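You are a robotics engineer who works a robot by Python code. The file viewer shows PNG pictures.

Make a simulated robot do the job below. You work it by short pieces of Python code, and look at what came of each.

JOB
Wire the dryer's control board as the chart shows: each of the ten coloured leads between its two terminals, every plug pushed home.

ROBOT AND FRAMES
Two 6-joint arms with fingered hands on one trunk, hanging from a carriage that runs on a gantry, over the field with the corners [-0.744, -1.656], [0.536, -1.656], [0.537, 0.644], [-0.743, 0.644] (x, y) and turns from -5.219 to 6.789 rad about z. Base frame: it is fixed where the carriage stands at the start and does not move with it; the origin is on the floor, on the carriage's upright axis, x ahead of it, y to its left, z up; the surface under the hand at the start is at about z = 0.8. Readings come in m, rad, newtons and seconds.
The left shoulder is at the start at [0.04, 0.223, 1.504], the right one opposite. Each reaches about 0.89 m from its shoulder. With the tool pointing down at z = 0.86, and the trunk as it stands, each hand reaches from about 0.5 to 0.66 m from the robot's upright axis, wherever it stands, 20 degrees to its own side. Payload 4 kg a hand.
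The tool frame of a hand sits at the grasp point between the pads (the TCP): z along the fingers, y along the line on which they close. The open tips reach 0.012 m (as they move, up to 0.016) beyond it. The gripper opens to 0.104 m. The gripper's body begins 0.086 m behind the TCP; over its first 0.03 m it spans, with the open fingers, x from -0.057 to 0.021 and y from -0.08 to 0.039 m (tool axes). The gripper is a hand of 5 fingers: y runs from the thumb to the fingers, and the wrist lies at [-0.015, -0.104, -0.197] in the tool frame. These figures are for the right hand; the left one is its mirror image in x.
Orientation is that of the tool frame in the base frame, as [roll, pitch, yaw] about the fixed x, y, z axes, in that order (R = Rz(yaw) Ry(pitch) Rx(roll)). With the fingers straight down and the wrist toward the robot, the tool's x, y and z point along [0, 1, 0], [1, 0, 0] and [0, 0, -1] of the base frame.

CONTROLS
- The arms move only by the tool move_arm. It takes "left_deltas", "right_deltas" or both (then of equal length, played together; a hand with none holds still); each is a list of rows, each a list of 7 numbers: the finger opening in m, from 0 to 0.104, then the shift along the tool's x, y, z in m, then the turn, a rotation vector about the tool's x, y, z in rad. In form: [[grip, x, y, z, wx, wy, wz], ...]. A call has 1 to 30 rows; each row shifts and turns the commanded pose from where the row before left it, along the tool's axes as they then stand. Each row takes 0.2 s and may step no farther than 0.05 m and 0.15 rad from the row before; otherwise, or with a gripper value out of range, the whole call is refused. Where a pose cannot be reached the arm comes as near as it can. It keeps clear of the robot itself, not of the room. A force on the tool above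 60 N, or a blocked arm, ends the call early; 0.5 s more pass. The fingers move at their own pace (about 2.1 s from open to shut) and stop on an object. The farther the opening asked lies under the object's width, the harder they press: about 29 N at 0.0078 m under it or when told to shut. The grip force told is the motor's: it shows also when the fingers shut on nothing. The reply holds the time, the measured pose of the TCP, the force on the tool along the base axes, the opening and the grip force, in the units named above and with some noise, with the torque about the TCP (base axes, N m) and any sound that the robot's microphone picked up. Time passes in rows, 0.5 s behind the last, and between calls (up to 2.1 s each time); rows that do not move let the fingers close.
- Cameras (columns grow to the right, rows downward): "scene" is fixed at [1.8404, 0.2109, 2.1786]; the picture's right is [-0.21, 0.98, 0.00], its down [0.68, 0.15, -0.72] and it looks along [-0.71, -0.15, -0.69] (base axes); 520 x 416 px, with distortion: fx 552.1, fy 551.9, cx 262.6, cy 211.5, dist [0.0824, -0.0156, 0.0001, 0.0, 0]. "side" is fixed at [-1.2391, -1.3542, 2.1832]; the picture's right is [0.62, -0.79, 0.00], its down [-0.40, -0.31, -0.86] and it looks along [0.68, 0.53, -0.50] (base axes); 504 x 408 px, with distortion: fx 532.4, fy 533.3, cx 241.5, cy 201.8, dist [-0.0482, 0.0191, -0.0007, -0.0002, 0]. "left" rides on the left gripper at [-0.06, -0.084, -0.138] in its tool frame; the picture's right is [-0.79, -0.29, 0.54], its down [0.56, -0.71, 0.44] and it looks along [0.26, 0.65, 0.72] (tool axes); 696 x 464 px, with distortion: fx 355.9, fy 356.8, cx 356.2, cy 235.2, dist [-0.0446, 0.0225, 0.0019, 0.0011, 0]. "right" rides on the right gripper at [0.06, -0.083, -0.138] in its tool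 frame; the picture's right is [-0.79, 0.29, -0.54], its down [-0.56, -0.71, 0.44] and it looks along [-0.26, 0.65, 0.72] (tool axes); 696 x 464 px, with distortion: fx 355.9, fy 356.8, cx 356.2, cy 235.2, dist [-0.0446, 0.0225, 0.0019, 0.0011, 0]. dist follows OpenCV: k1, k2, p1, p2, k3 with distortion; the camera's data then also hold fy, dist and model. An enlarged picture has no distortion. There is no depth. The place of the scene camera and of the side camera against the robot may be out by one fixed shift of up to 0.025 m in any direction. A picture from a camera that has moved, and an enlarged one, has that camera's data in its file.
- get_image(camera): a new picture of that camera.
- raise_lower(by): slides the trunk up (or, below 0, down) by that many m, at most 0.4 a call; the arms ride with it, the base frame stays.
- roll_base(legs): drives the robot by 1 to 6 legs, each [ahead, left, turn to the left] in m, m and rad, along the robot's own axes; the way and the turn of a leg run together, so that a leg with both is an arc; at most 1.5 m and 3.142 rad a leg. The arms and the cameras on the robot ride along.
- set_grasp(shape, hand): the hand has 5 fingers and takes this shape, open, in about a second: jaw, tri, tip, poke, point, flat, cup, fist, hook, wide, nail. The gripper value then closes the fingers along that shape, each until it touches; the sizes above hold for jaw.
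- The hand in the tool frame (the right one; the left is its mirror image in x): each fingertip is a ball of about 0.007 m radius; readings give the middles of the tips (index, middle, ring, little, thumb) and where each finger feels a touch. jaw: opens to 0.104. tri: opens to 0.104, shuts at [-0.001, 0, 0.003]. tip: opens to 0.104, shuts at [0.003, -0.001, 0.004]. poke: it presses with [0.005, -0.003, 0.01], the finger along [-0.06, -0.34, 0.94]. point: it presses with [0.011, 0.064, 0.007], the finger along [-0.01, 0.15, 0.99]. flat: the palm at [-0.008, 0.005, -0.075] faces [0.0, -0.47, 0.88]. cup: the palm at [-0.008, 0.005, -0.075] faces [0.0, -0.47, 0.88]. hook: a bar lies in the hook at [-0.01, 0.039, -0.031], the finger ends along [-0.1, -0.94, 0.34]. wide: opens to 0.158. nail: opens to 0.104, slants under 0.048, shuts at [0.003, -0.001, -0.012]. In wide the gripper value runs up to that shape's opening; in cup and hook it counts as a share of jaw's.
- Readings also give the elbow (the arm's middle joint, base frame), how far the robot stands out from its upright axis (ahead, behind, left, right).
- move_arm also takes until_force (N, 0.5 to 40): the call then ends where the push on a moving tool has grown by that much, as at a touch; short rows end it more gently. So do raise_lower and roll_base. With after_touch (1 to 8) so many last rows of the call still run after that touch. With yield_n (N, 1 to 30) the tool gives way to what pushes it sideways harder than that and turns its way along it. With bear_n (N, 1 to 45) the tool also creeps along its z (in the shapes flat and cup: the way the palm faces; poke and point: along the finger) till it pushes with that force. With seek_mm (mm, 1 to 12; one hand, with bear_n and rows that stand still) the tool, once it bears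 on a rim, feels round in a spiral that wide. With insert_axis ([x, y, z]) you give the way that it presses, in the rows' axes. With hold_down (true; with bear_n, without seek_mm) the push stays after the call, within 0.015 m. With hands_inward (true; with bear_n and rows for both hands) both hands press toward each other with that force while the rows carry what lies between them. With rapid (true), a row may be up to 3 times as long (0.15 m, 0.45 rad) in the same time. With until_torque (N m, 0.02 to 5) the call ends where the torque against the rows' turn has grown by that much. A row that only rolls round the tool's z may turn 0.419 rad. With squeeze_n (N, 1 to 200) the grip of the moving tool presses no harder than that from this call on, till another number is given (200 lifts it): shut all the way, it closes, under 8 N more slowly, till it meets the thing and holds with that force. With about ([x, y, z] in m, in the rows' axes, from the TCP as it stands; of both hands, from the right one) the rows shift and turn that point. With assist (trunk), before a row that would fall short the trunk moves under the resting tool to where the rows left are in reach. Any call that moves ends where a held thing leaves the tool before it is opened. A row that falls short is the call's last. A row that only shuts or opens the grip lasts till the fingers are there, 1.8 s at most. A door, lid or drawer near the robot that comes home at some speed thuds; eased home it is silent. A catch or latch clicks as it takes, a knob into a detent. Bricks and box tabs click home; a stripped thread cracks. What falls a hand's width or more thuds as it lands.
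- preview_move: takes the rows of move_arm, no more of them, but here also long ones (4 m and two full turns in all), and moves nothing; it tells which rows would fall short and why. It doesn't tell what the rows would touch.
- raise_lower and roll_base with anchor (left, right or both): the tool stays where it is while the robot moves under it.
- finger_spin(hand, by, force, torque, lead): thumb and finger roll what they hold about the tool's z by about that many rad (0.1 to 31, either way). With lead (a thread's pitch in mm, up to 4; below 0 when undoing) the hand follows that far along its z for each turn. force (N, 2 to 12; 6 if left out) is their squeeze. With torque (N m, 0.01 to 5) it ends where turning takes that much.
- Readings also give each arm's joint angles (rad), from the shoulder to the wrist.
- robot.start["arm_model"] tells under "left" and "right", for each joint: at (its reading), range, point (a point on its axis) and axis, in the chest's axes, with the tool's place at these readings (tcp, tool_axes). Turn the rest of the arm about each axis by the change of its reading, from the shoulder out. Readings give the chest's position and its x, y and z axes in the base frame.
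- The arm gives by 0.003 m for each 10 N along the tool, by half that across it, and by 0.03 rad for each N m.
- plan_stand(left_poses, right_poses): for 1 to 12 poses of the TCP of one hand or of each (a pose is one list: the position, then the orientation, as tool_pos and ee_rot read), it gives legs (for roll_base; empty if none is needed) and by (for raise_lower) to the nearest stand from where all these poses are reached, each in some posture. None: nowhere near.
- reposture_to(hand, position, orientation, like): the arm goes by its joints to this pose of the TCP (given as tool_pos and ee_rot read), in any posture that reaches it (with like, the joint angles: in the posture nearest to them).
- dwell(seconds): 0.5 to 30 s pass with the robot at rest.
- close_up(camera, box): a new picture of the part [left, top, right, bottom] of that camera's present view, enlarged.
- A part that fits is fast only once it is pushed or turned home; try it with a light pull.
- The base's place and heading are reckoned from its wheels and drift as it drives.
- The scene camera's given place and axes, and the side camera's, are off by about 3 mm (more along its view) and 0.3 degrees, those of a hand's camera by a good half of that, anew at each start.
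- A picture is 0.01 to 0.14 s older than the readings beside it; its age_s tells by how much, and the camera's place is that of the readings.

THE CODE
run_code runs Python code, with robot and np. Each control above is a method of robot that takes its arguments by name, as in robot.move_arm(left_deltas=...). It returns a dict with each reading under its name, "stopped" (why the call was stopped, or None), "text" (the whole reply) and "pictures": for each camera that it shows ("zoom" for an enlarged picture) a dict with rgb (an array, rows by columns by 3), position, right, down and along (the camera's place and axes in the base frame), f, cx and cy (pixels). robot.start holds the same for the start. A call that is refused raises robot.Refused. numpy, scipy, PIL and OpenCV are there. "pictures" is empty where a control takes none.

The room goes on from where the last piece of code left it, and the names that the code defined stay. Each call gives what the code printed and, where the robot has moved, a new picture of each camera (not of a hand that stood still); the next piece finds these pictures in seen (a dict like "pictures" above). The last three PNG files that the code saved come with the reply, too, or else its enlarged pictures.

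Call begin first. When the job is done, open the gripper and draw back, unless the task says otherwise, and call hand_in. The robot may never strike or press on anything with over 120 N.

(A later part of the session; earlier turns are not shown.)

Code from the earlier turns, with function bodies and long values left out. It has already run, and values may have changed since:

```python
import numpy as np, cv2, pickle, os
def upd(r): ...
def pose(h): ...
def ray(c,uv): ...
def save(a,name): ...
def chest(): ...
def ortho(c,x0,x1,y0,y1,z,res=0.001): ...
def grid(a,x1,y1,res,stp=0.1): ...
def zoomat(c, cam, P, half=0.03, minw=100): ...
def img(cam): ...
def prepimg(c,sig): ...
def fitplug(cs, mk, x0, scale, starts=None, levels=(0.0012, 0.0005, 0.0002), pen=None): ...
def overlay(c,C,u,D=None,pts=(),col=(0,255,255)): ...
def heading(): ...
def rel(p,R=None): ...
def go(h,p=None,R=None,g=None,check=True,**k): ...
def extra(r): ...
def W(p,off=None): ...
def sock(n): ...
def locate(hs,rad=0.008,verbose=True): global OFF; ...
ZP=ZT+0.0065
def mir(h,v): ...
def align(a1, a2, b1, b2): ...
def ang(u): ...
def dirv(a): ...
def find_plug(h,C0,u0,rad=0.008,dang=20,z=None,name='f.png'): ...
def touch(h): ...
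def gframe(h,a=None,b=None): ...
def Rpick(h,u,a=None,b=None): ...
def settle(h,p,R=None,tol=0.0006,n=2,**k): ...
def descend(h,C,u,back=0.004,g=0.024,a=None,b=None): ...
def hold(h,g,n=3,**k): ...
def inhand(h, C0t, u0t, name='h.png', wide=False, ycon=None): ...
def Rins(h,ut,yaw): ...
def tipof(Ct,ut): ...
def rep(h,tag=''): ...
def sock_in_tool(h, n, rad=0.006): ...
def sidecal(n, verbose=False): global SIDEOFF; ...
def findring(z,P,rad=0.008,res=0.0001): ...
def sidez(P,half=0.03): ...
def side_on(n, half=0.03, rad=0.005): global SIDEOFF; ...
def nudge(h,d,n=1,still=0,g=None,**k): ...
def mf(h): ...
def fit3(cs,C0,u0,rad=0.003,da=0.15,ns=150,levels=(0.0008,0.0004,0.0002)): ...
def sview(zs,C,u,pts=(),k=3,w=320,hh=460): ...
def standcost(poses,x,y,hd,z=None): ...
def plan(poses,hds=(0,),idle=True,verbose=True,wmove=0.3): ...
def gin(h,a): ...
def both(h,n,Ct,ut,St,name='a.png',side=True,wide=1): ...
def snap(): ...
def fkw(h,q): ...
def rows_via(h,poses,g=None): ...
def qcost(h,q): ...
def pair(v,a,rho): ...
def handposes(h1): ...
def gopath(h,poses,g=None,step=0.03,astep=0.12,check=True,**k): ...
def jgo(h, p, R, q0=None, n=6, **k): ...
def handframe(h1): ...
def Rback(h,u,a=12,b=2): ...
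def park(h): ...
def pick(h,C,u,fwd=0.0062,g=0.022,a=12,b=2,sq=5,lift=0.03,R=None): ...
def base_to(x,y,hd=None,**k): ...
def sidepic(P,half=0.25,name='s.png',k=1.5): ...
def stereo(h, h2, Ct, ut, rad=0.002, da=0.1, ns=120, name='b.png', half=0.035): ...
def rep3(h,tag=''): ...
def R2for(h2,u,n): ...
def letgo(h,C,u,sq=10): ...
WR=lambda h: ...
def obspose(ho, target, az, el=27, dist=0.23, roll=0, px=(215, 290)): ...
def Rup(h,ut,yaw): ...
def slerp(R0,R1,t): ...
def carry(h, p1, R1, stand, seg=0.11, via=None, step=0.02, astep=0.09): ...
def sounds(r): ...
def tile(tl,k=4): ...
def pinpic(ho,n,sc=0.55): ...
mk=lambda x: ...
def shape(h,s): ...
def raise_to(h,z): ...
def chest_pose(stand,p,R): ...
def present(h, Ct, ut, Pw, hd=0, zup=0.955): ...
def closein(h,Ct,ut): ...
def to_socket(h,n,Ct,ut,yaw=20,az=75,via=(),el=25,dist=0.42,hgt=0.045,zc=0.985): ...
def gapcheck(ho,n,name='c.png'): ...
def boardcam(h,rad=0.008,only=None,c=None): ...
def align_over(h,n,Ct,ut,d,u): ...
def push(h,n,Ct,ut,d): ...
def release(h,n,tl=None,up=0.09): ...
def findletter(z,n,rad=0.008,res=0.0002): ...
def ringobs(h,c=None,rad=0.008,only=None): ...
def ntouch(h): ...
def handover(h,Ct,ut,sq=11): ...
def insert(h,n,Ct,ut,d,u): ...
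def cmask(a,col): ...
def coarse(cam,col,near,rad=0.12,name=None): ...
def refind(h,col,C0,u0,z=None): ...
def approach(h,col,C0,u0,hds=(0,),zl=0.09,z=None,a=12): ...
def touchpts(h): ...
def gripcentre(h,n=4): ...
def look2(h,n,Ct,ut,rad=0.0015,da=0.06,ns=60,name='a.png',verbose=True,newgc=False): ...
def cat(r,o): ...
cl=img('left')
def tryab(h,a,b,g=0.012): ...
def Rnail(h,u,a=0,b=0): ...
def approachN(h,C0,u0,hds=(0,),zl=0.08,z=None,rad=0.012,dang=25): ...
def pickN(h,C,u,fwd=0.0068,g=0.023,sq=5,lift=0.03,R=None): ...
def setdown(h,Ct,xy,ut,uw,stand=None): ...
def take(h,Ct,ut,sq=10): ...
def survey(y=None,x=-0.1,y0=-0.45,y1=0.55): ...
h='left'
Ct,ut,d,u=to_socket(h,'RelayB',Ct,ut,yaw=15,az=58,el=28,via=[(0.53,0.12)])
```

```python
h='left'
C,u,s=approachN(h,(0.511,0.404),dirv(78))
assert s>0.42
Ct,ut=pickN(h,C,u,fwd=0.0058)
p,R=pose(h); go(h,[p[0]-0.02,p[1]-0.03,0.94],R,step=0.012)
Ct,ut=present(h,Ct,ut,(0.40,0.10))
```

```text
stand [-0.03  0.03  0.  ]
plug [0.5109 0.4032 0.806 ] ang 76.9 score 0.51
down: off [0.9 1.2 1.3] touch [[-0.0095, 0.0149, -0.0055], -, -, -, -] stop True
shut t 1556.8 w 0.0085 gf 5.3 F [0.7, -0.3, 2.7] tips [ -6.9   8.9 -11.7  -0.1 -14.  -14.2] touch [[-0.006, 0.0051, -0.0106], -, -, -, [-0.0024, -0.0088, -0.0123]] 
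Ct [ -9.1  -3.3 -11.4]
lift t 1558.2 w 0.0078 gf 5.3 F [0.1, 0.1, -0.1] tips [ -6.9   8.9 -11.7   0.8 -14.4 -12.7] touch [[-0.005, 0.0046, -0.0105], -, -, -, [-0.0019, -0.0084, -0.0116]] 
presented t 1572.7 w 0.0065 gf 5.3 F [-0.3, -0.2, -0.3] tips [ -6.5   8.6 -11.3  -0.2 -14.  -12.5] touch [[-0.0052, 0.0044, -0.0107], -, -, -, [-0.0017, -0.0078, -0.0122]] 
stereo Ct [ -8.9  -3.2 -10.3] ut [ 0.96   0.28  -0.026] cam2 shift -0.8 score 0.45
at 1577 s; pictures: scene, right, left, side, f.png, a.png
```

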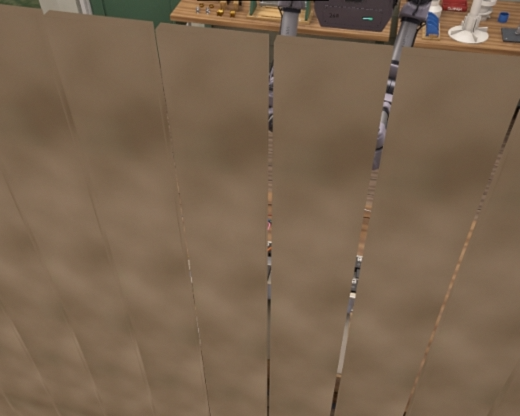

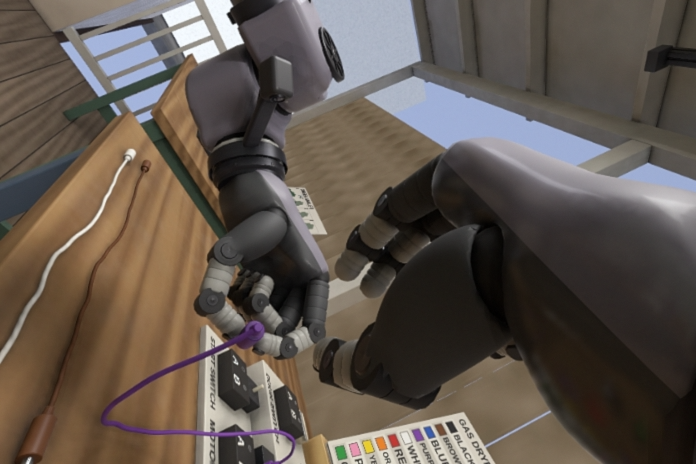

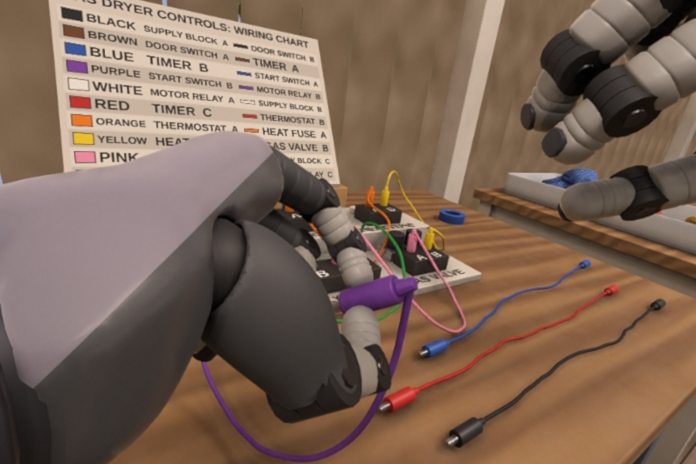

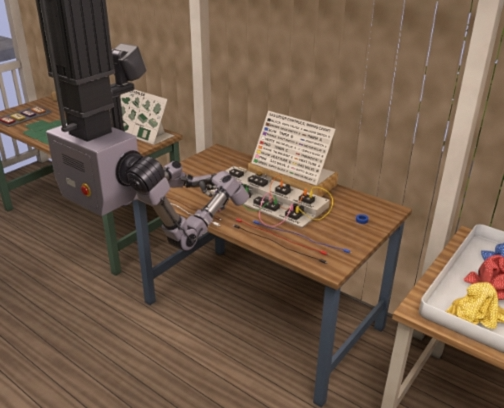

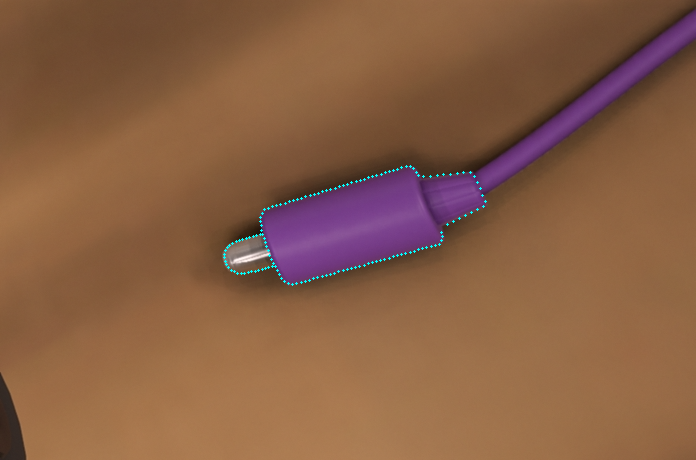

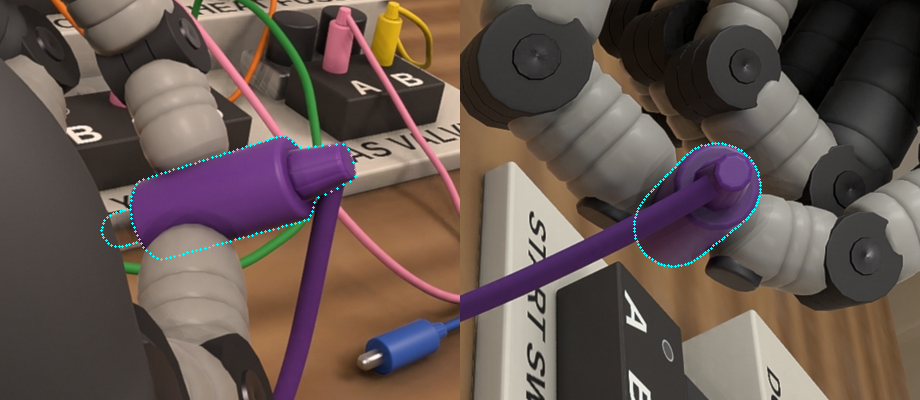

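```python
Ct,ut=handover(h,Ct,ut); h='right'
cr=img('right'); zr=zoomat(cr,'right',np.array([0.685,0.278,0.85]),0.04)
save(zr['rgb'],'c.png')
```

```text
stereo Ct [ -9.   -3.3 -10.6] ut [ 0.961  0.275 -0.033] cam2 shift -1.2 score 0.36
pinch ahead 5.6, take behind 9.0 w 0.0067
in [ 0.4 -1.6 -0.3] None
shut t 1585.6 w 0.0045 gf 8.3 F [-0.7, -1.0, -1.7] tips [  6.4  10.2   4.2 -10.2   8.9   4.5  -0.3 -10.3   3.3] touch [[0.0034, 0.0062, 0.0044], [-0.0058, 0.0066, 0.0032], -, -, [-0.0007, -0.0045, 0.0044]] 
held t 1591.0 w 0.005 gf 10.7 F [-0.2, 0.1, 0.3] tips [  6.4  10.2   4.2 -10.2   8.9   4.5  -0.1  -8.7   3.2] touch [[0.0034, 0.006, 0.0045], [-0.0053, 0.0058, 0.0038], -, -, [-0.0009, -0.0036, 0.0038]] 
stereo Ct [-1.4  1.4 14.3] ut [ 0.013 -0.068  0.998] cam2 shift -0.6 score 0.33
at 1591 s; pictures: scene, right, left, side, a.png, b.png, c.png
```

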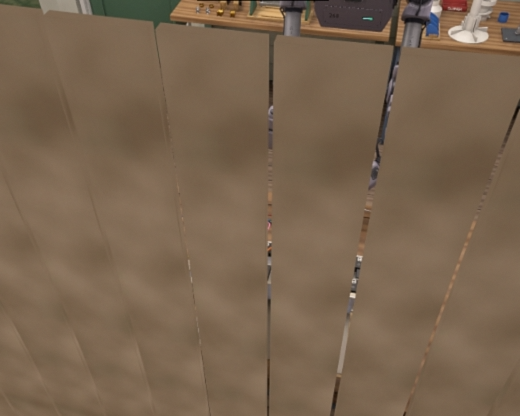

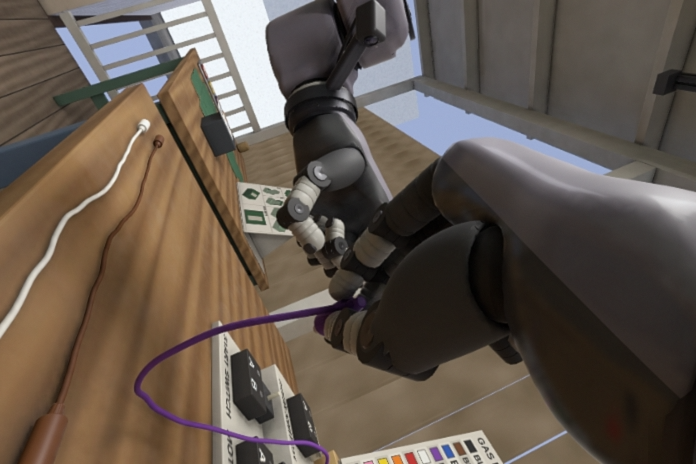

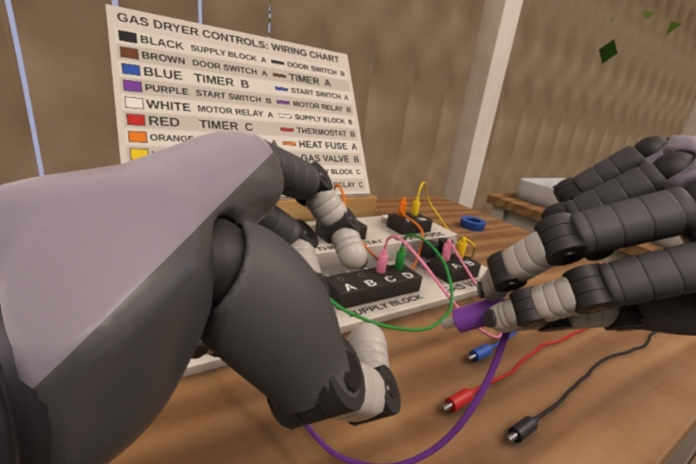

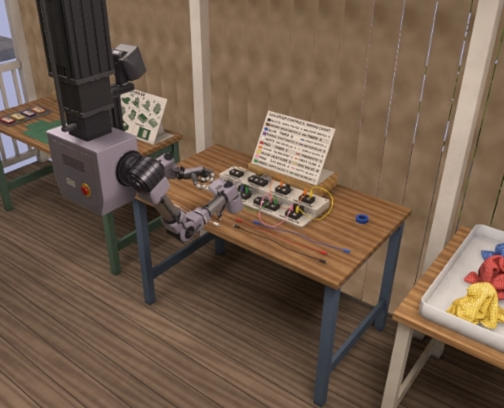

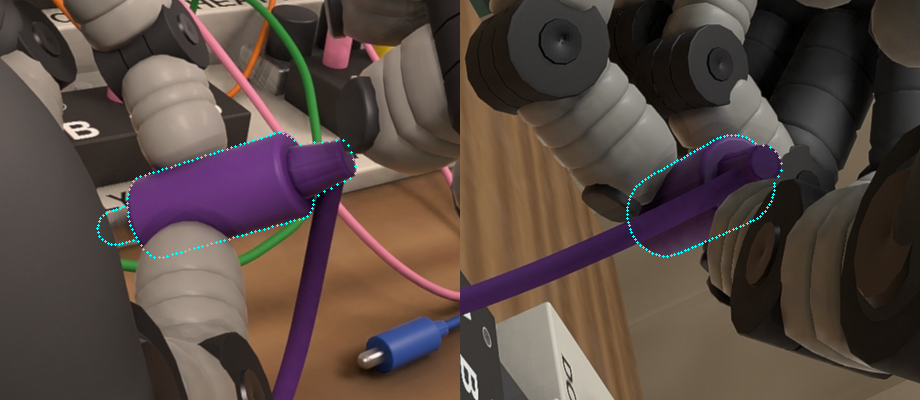

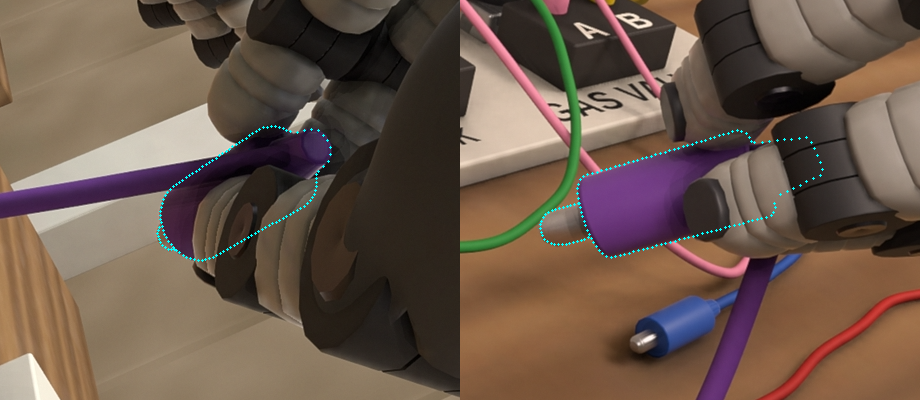

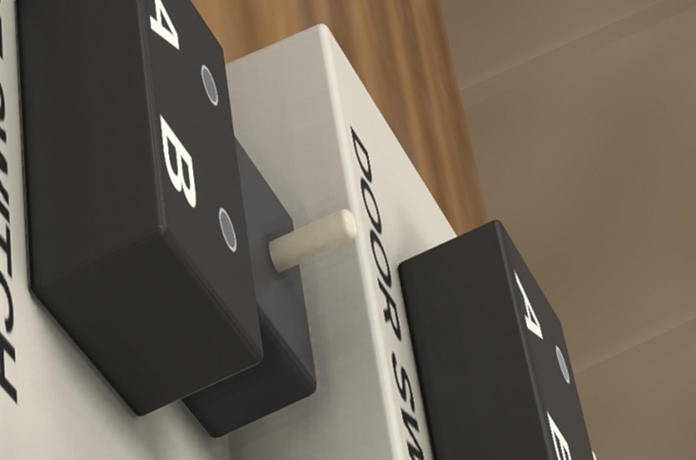

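```python
o,dd=ray(zr,(354,224)); print('toggle top if y=.278',o+dd*(0.278-o[1])/dd[1]); o,dd=ray(zr,(274,256)); print('foot',o+dd*(0.278-o[1])/dd[1])
Ct,ut,d,u=to_socket(h,'StartB',Ct,ut,yaw=12,az=75,el=22,via=[(0.50,0.28)])
zl=zoomat(img('left'),'left',np.array([0.67,0.27,0.86]),0.05); save(zl['rgb'],'c.png')
```

```text
toggle top if y=.278 [0.6837 0.278  0.8506]
foot [0.6826 0.278  0.8346]
 t 1614.7 w 0.005 gf 11.0 F [-0.1, 0.4, -0.4] tips [  6.4  10.2   4.2 -10.2   8.9   4.5  -0.1  -8.7   3.2] touch [[0.0027, 0.0077, 0.0039], [-0.0069, 0.0062, 0.0042], -, -, [-0.0014, -0.0036, 0.003]] 
locate 16 OFF mm/mrad [-0.5011  0.6214 -0.5662  0.2031] rms 0.12
grip centre [-1.7  2.6  3.7]
look 8 17 axis [-0.016  0.   ] tip->socket [  1.7   1.1 -45.1] Ct [-1.6  1.8 14.7] score 0.35 pen 0.000
at 1617 s; pictures: scene, right, left, side, a.png, c.png
```

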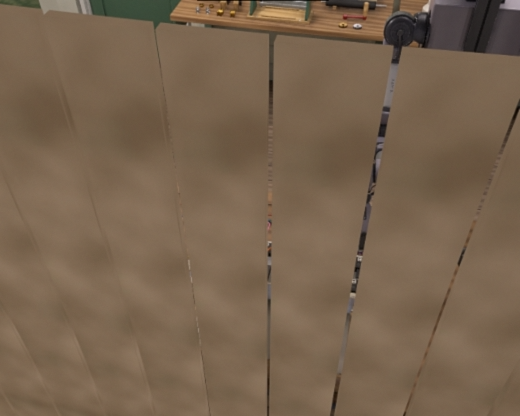

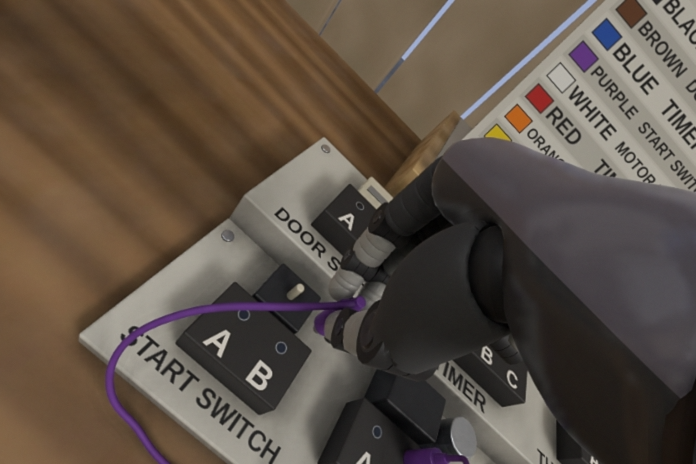

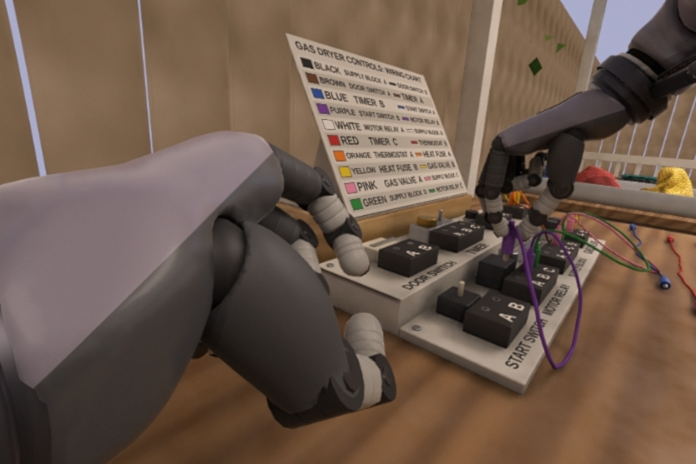

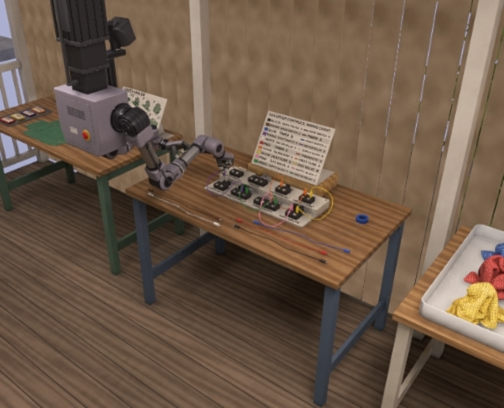

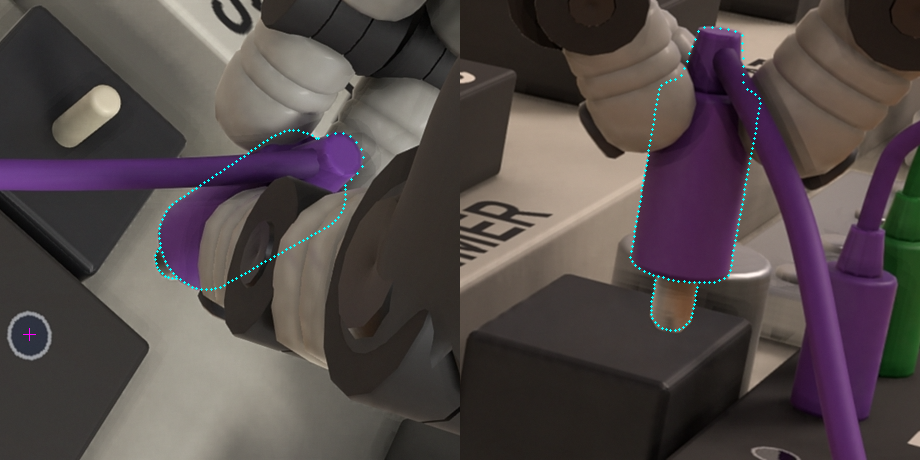

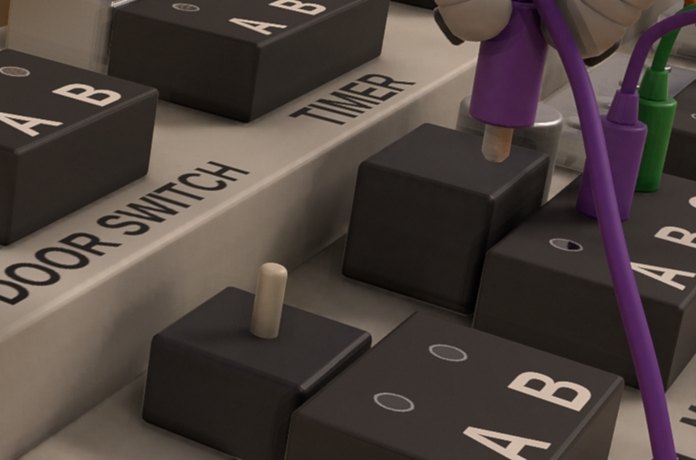

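```python
insert(h,'StartB',Ct,ut,d,u)
```

```text
look 6 15 axis [-0.019 -0.001] tip->socket [  0.1  -0.4 -19.5] Ct [-1.6  1.8 14.8] score 0.35 pen 0.000
look 6 14 axis [-0.015 -0.004] tip->socket [ 0.  -0.3 -7.6] Ct [-1.5  1.7 14.7] score 0.37 pen 0.000
look 5 13 axis [-0.052  0.001] tip->socket [ 0.2 -0.1  2.3] Ct [-1.3  1.3 14.2] score 0.36 pen 0.001
   F [-0.54  0.02  3.93]
look 5 13 axis [-0.056 -0.006] tip->socket [0.1 0.2 4.5] Ct [-1.4  1.6 13.9] score 0.35 pen 0.000
   F [-0.64 -0.07  9.  ]
Fz 1.9 2.7 3.9 5.3 4.8 5.9 7.5 7.5 9.0 9.7 10.4 11.7 9.1 8.7 SNAP F [-0.15  0.3   8.66]
seated at [-1.77  0.49 12.24]
eased [1.36 1.07 2.2 ]
gap -0.1 mm, lean -0.8 deg, score 0.42, rings 14
at 1644 s; pictures: scene, right, side, a.png, b.png
```

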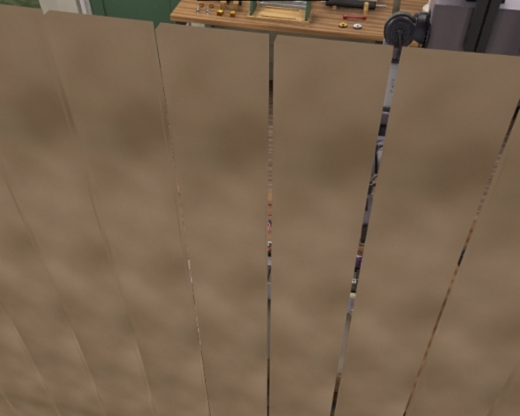

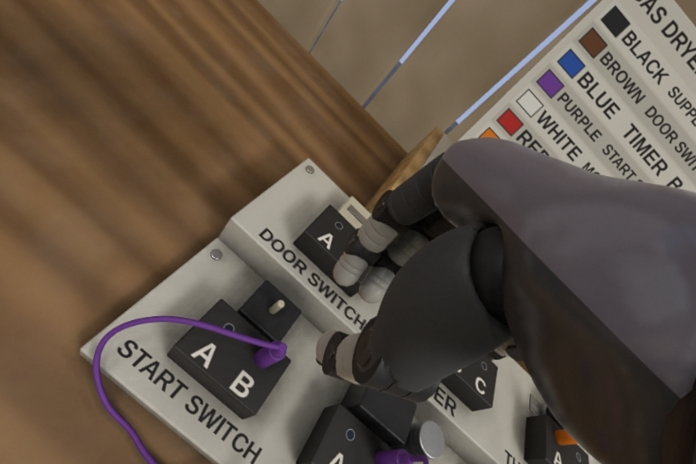

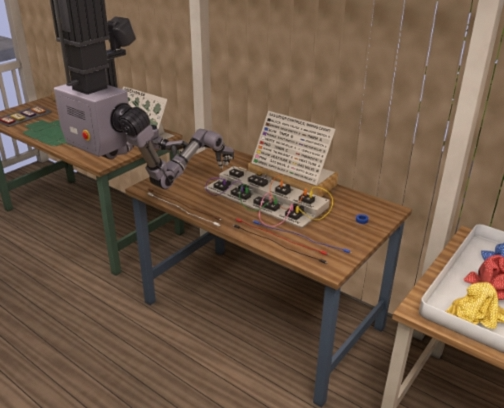

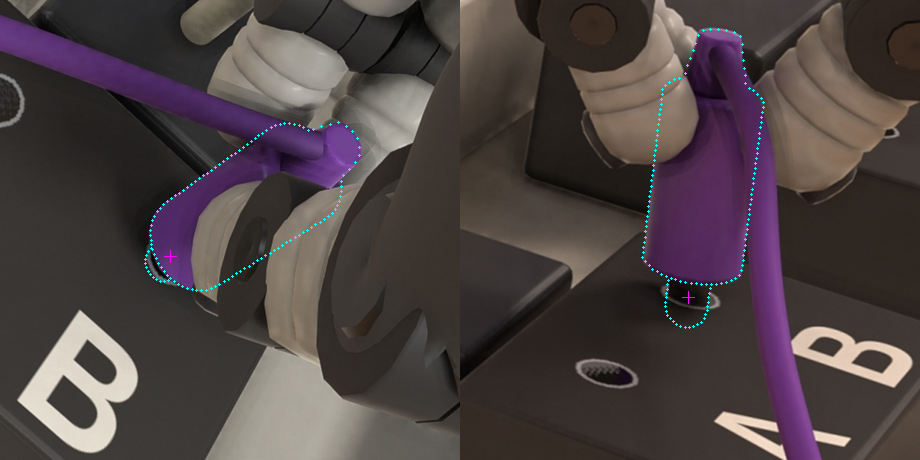

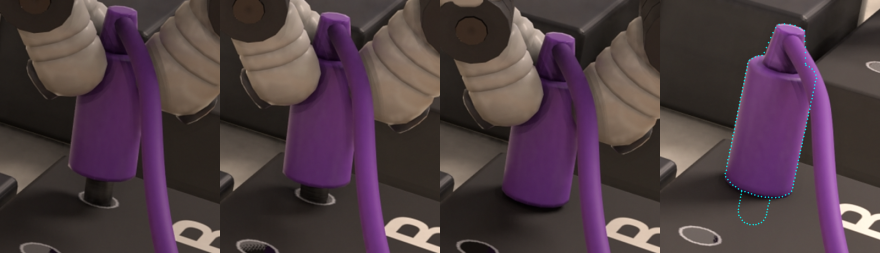

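```python
survey(0.33,-0.02,y0=-0.3,y1=0.7)
```

```text
at 1655 s; pictures: scene, right, left, side, a.png
```

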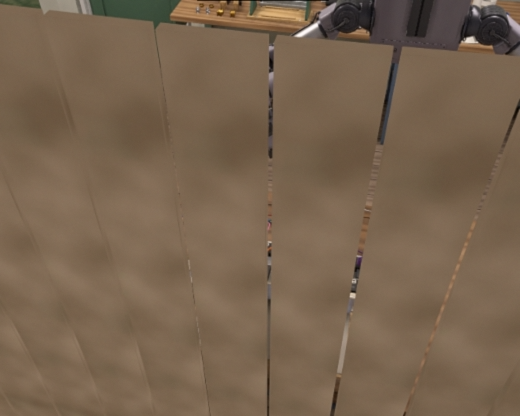

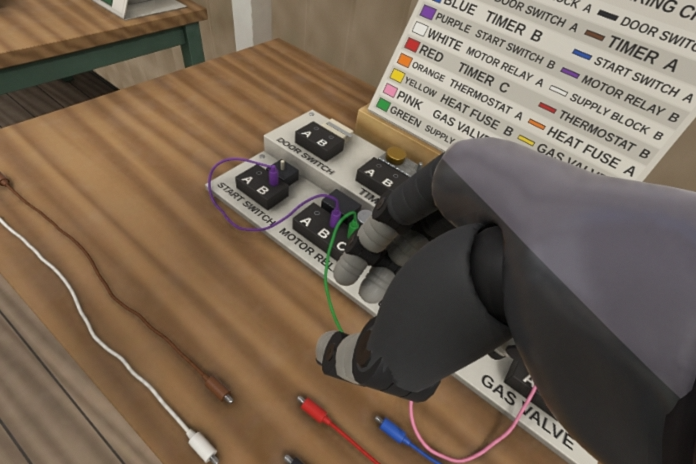

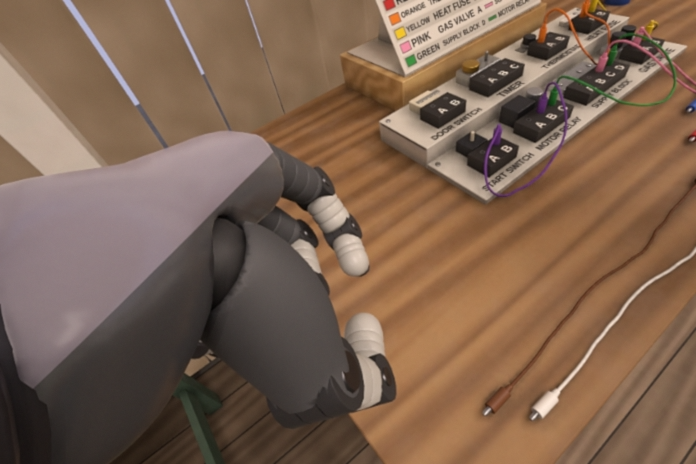

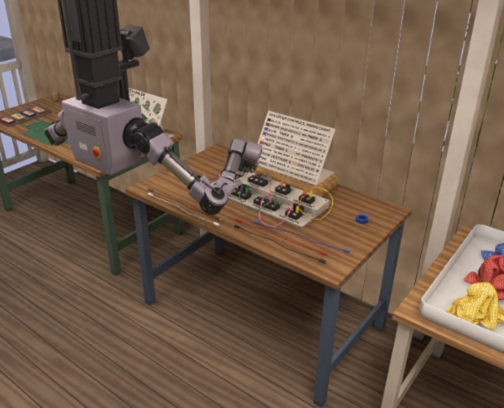

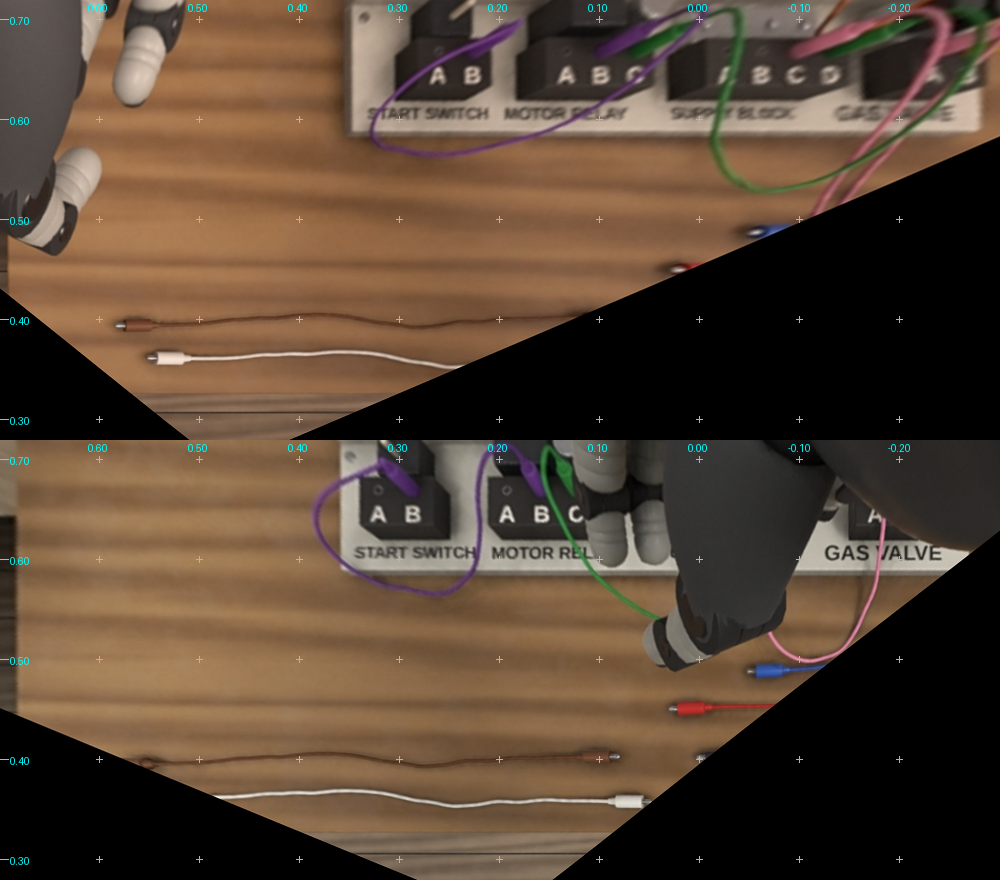

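```python
h='right'
C,u,s=approachN(h,(0.358,0.068),dirv(-91))
assert s>0.42
Ct,ut=pickN(h,C,u,fwd=0.006)
p,R=pose(h); go(h,[p[0]+0.03,p[1],0.94],R,step=0.012)
c=chest()[0]; p,R=pose(h)
def shiftto(h,P,R=None,**k):
    c=chest()[0]; p,R0=pose(h); P=np.array(P,float)
    carry(h,P,R0 if R is None else R,(c[0]+P[0]-p[0],c[1]+P[1]-p[1],heading()),**k)
shiftto(h,[0.55,0.05,0.985]); shiftto(h,[0.55,-0.11,0.985])
cl=img('left'); cr=img('right')
save(np.vstack([grid(ortho(c,0.28,0.72,-0.3,0.7,ZP,0.001),0.72,0.7,0.001) for c in (cl,cr)]),'a.png')
```

```text
stand [-0.17  0.48  0.  ]
plug [0.3589 0.0706 0.806 ] ang -90.8 score 0.42
Traceback (most recent call last):
  File "code133", line 3, in <module>
    assert s>0.42
           ^^^^^^
AssertionError
at 1670 s; pictures: scene, right, left, side, f.png
```

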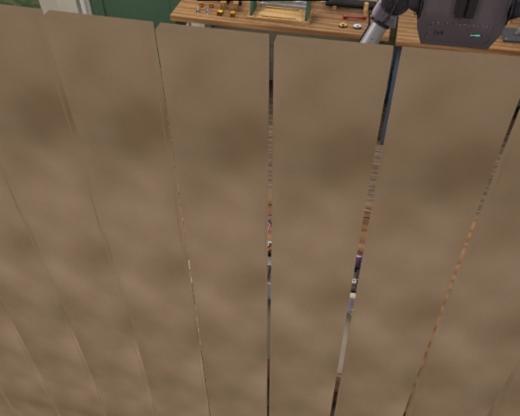

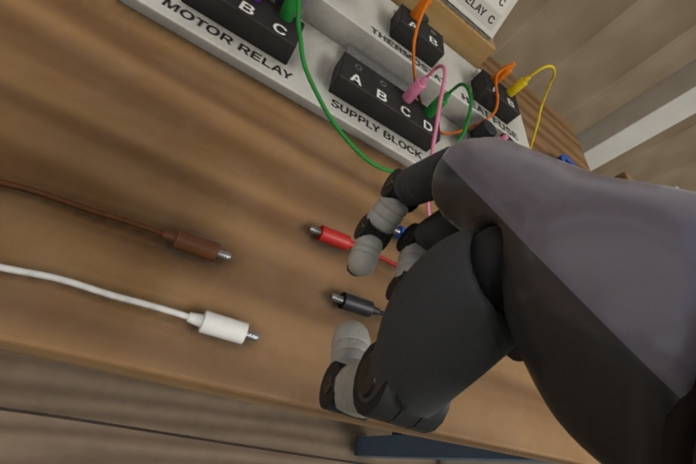

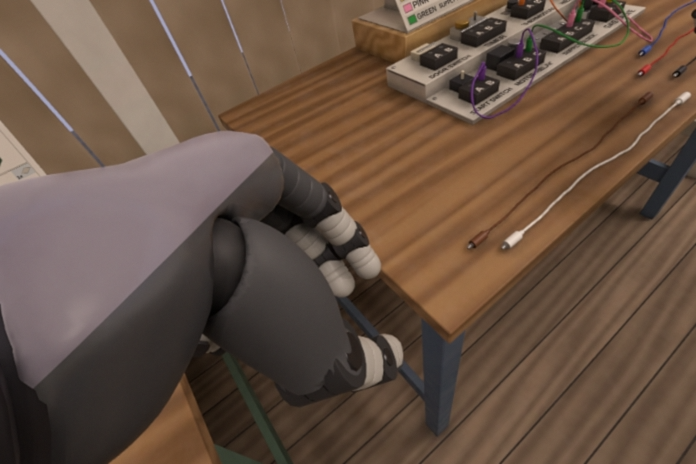

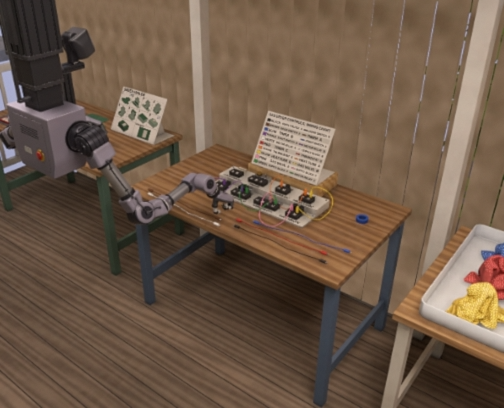

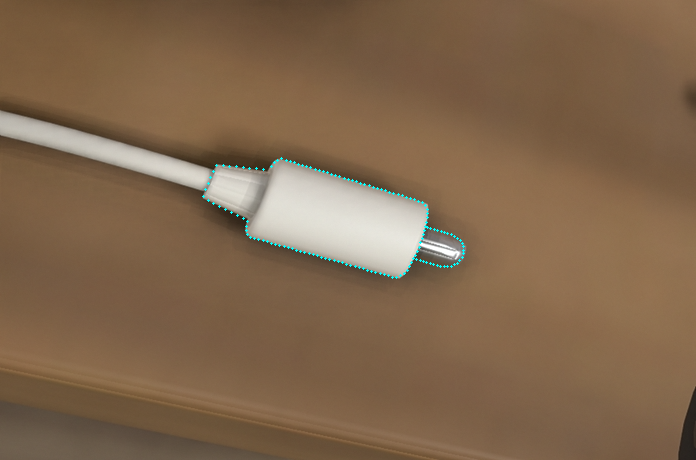

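```python
Ct,ut=pickN(h,C,u,fwd=0.006)
p,R=pose(h); go(h,[p[0]+0.02,p[1],0.94],R,step=0.012)
def shiftto(h,P,R=None,**k):
    c=chest()[0]; p,R0=pose(h); P=np.array(P,float)
    carry(h,P,R0 if R is None else R,(c[0]+P[0]-p[0],c[1]+P[1]-p[1],heading()),**k)
shiftto(h,[0.55,0.05,0.985]); shiftto(h,[0.55,-0.11,0.985])
def orth2(y0=-0.3,y1=0.7,name='a.png'):
    save(np.vstack([grid(ortho(img(k),0.28,0.72,y0,y1,ZP,0.001),0.72,y1,0.001) for k in ('left','right')]),name)
orth2()
```

```text
down: off [-1.4 -1.4  1.2] touch [-, -, -, -, [0.0063, -0.0152, -0.0056]] stop True
shut t 1678.5 w 0.0091 gf 4.5 F [-0.4, 1.1, 3.1] tips [  7.    9.1 -12.6  -0.1 -13.6 -13.9] touch [[0.0063, 0.0053, -0.0102], -, -, -, [0.0026, -0.0087, -0.0117]] 
Ct [ 11.1  -4.4 -11.6]
lift t 1680.0 w 0.0081 gf 5.2 F [-0.4, -0.3, 0.0] tips [  7.    9.1 -12.6   0.6 -14.1 -13.5] touch [[0.0057, 0.0036, -0.0122], -, -, -, [0.0023, -0.0082, -0.0126]]
at 1694 s; pictures: scene, right, left, side, a.png
```

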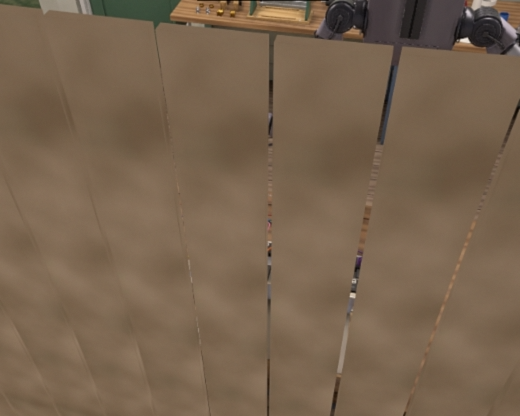

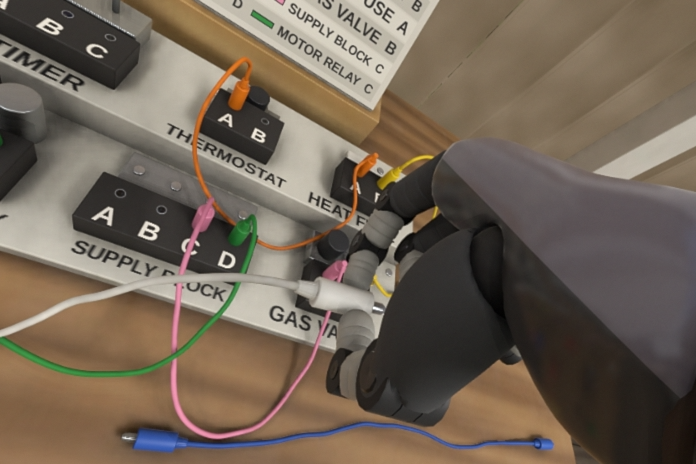

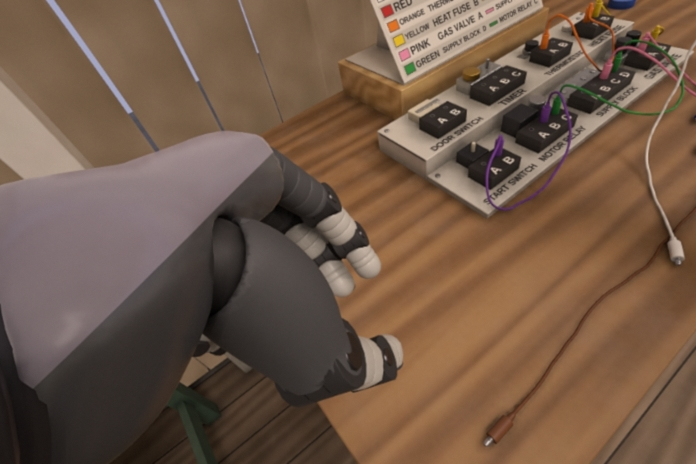

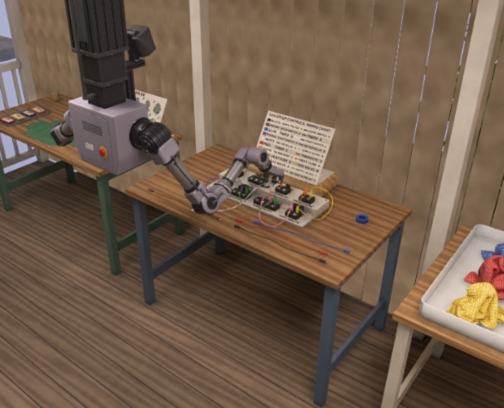

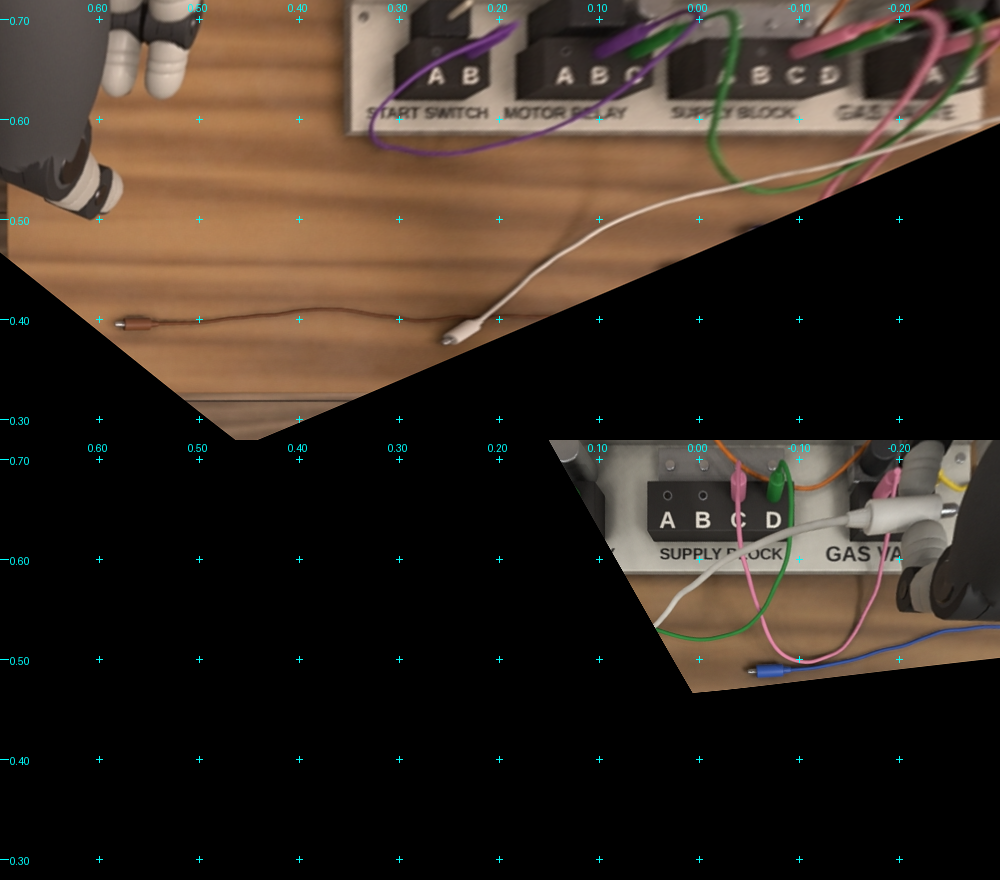

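```python
p,R=pose(h)
go(h,[0.56,-0.02,1.03],R,step=0.015)
r=upd(robot.raise_lower(by=0.13)); print(chest()[0],pose(h)[0])
go(h,[0.63,0.02,1.17],R,step=0.01)
rep(h); orth2()
```

```text
[-0.0028  0.312   1.4839] [ 0.557  -0.019   1.1582]
 t 1700.7 w 0.0084 gf 5.2 F [0.5, -0.2, 0.0] tips [  7.    9.1 -12.6   0.9 -14.3 -12.8] touch [[0.0054, 0.0036, -0.0108], -, -, -, [0.0015, -0.0073, -0.0117]]
at 1702 s; pictures: scene, right, left, side, a.png
```

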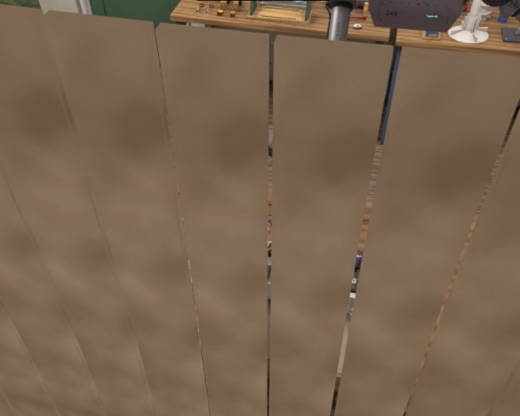

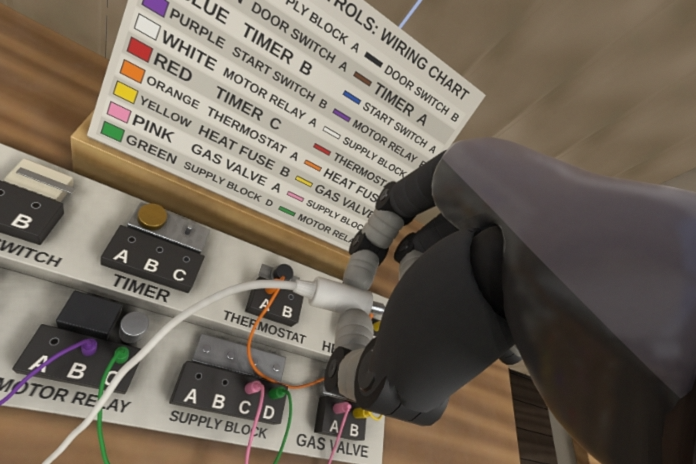

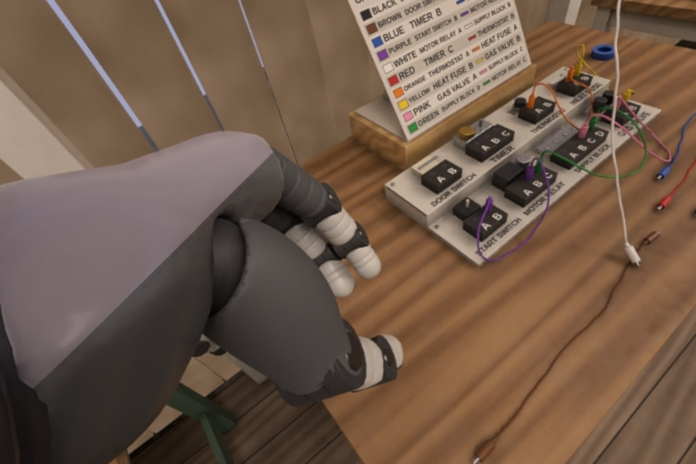

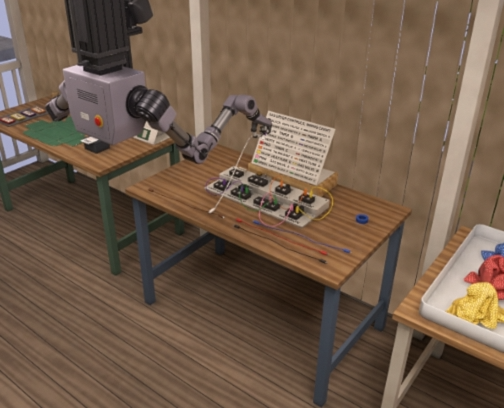

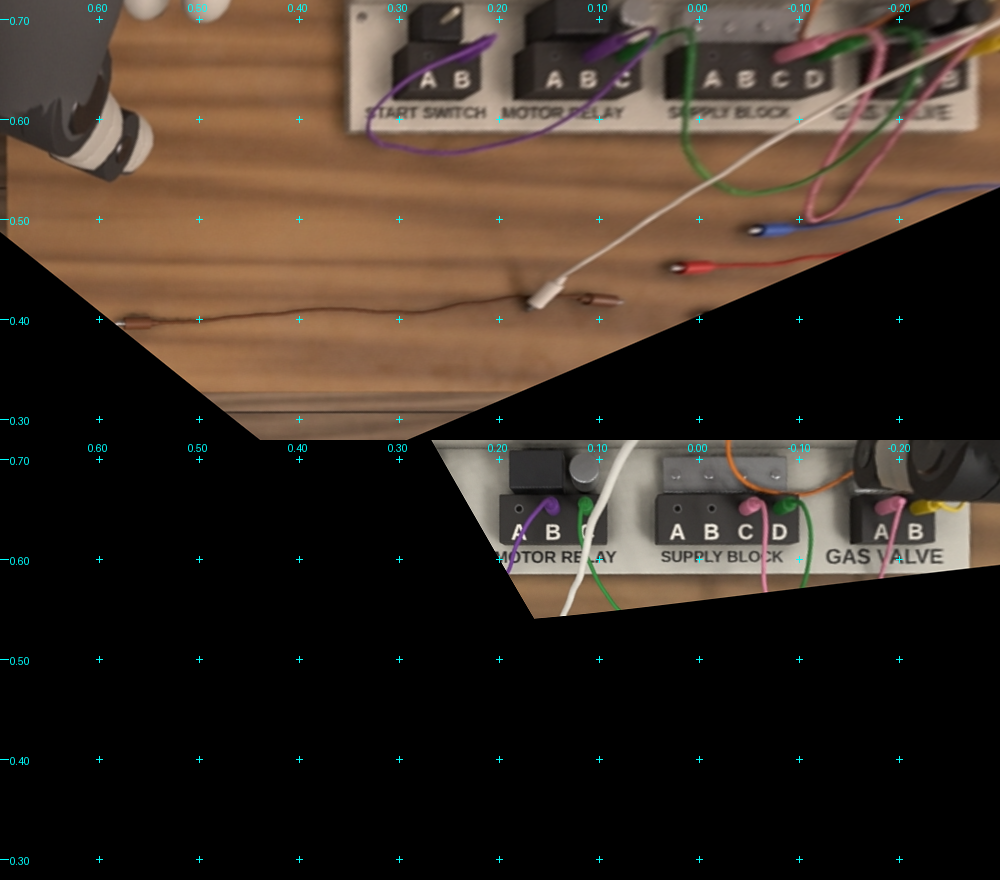

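```python
p,R=pose(h)
go(h,[0.55,0.05,1.20],R,step=0.01)
r=upd(robot.raise_lower(by=0.10)); print(chest()[0],pose(h)[0],r['stopped'])
shiftto(h,[0.49,0.24,1.30],step=0.01)
upd(robot.dwell(seconds=2)); rep(h); print(pose(h)[0])
sidepic([0.5,0.25,1.0],0.35)
```

```text
[-0.003   0.3107  1.5472] [0.5491 0.0483 1.261 ] None
 t 1716.7 w 0.0082 gf 5.2 F [-0.5, 0.0, -0.5] tips [  7.    9.1 -12.6  -0.6 -13.5 -12.6] touch [[0.0048, 0.0048, -0.0113], -, -, -, [0.0023, -0.0079, -0.0116]] 
[0.4886 0.2407 1.2991]
at 1717 s; pictures: scene, right, left, side, s.png
```

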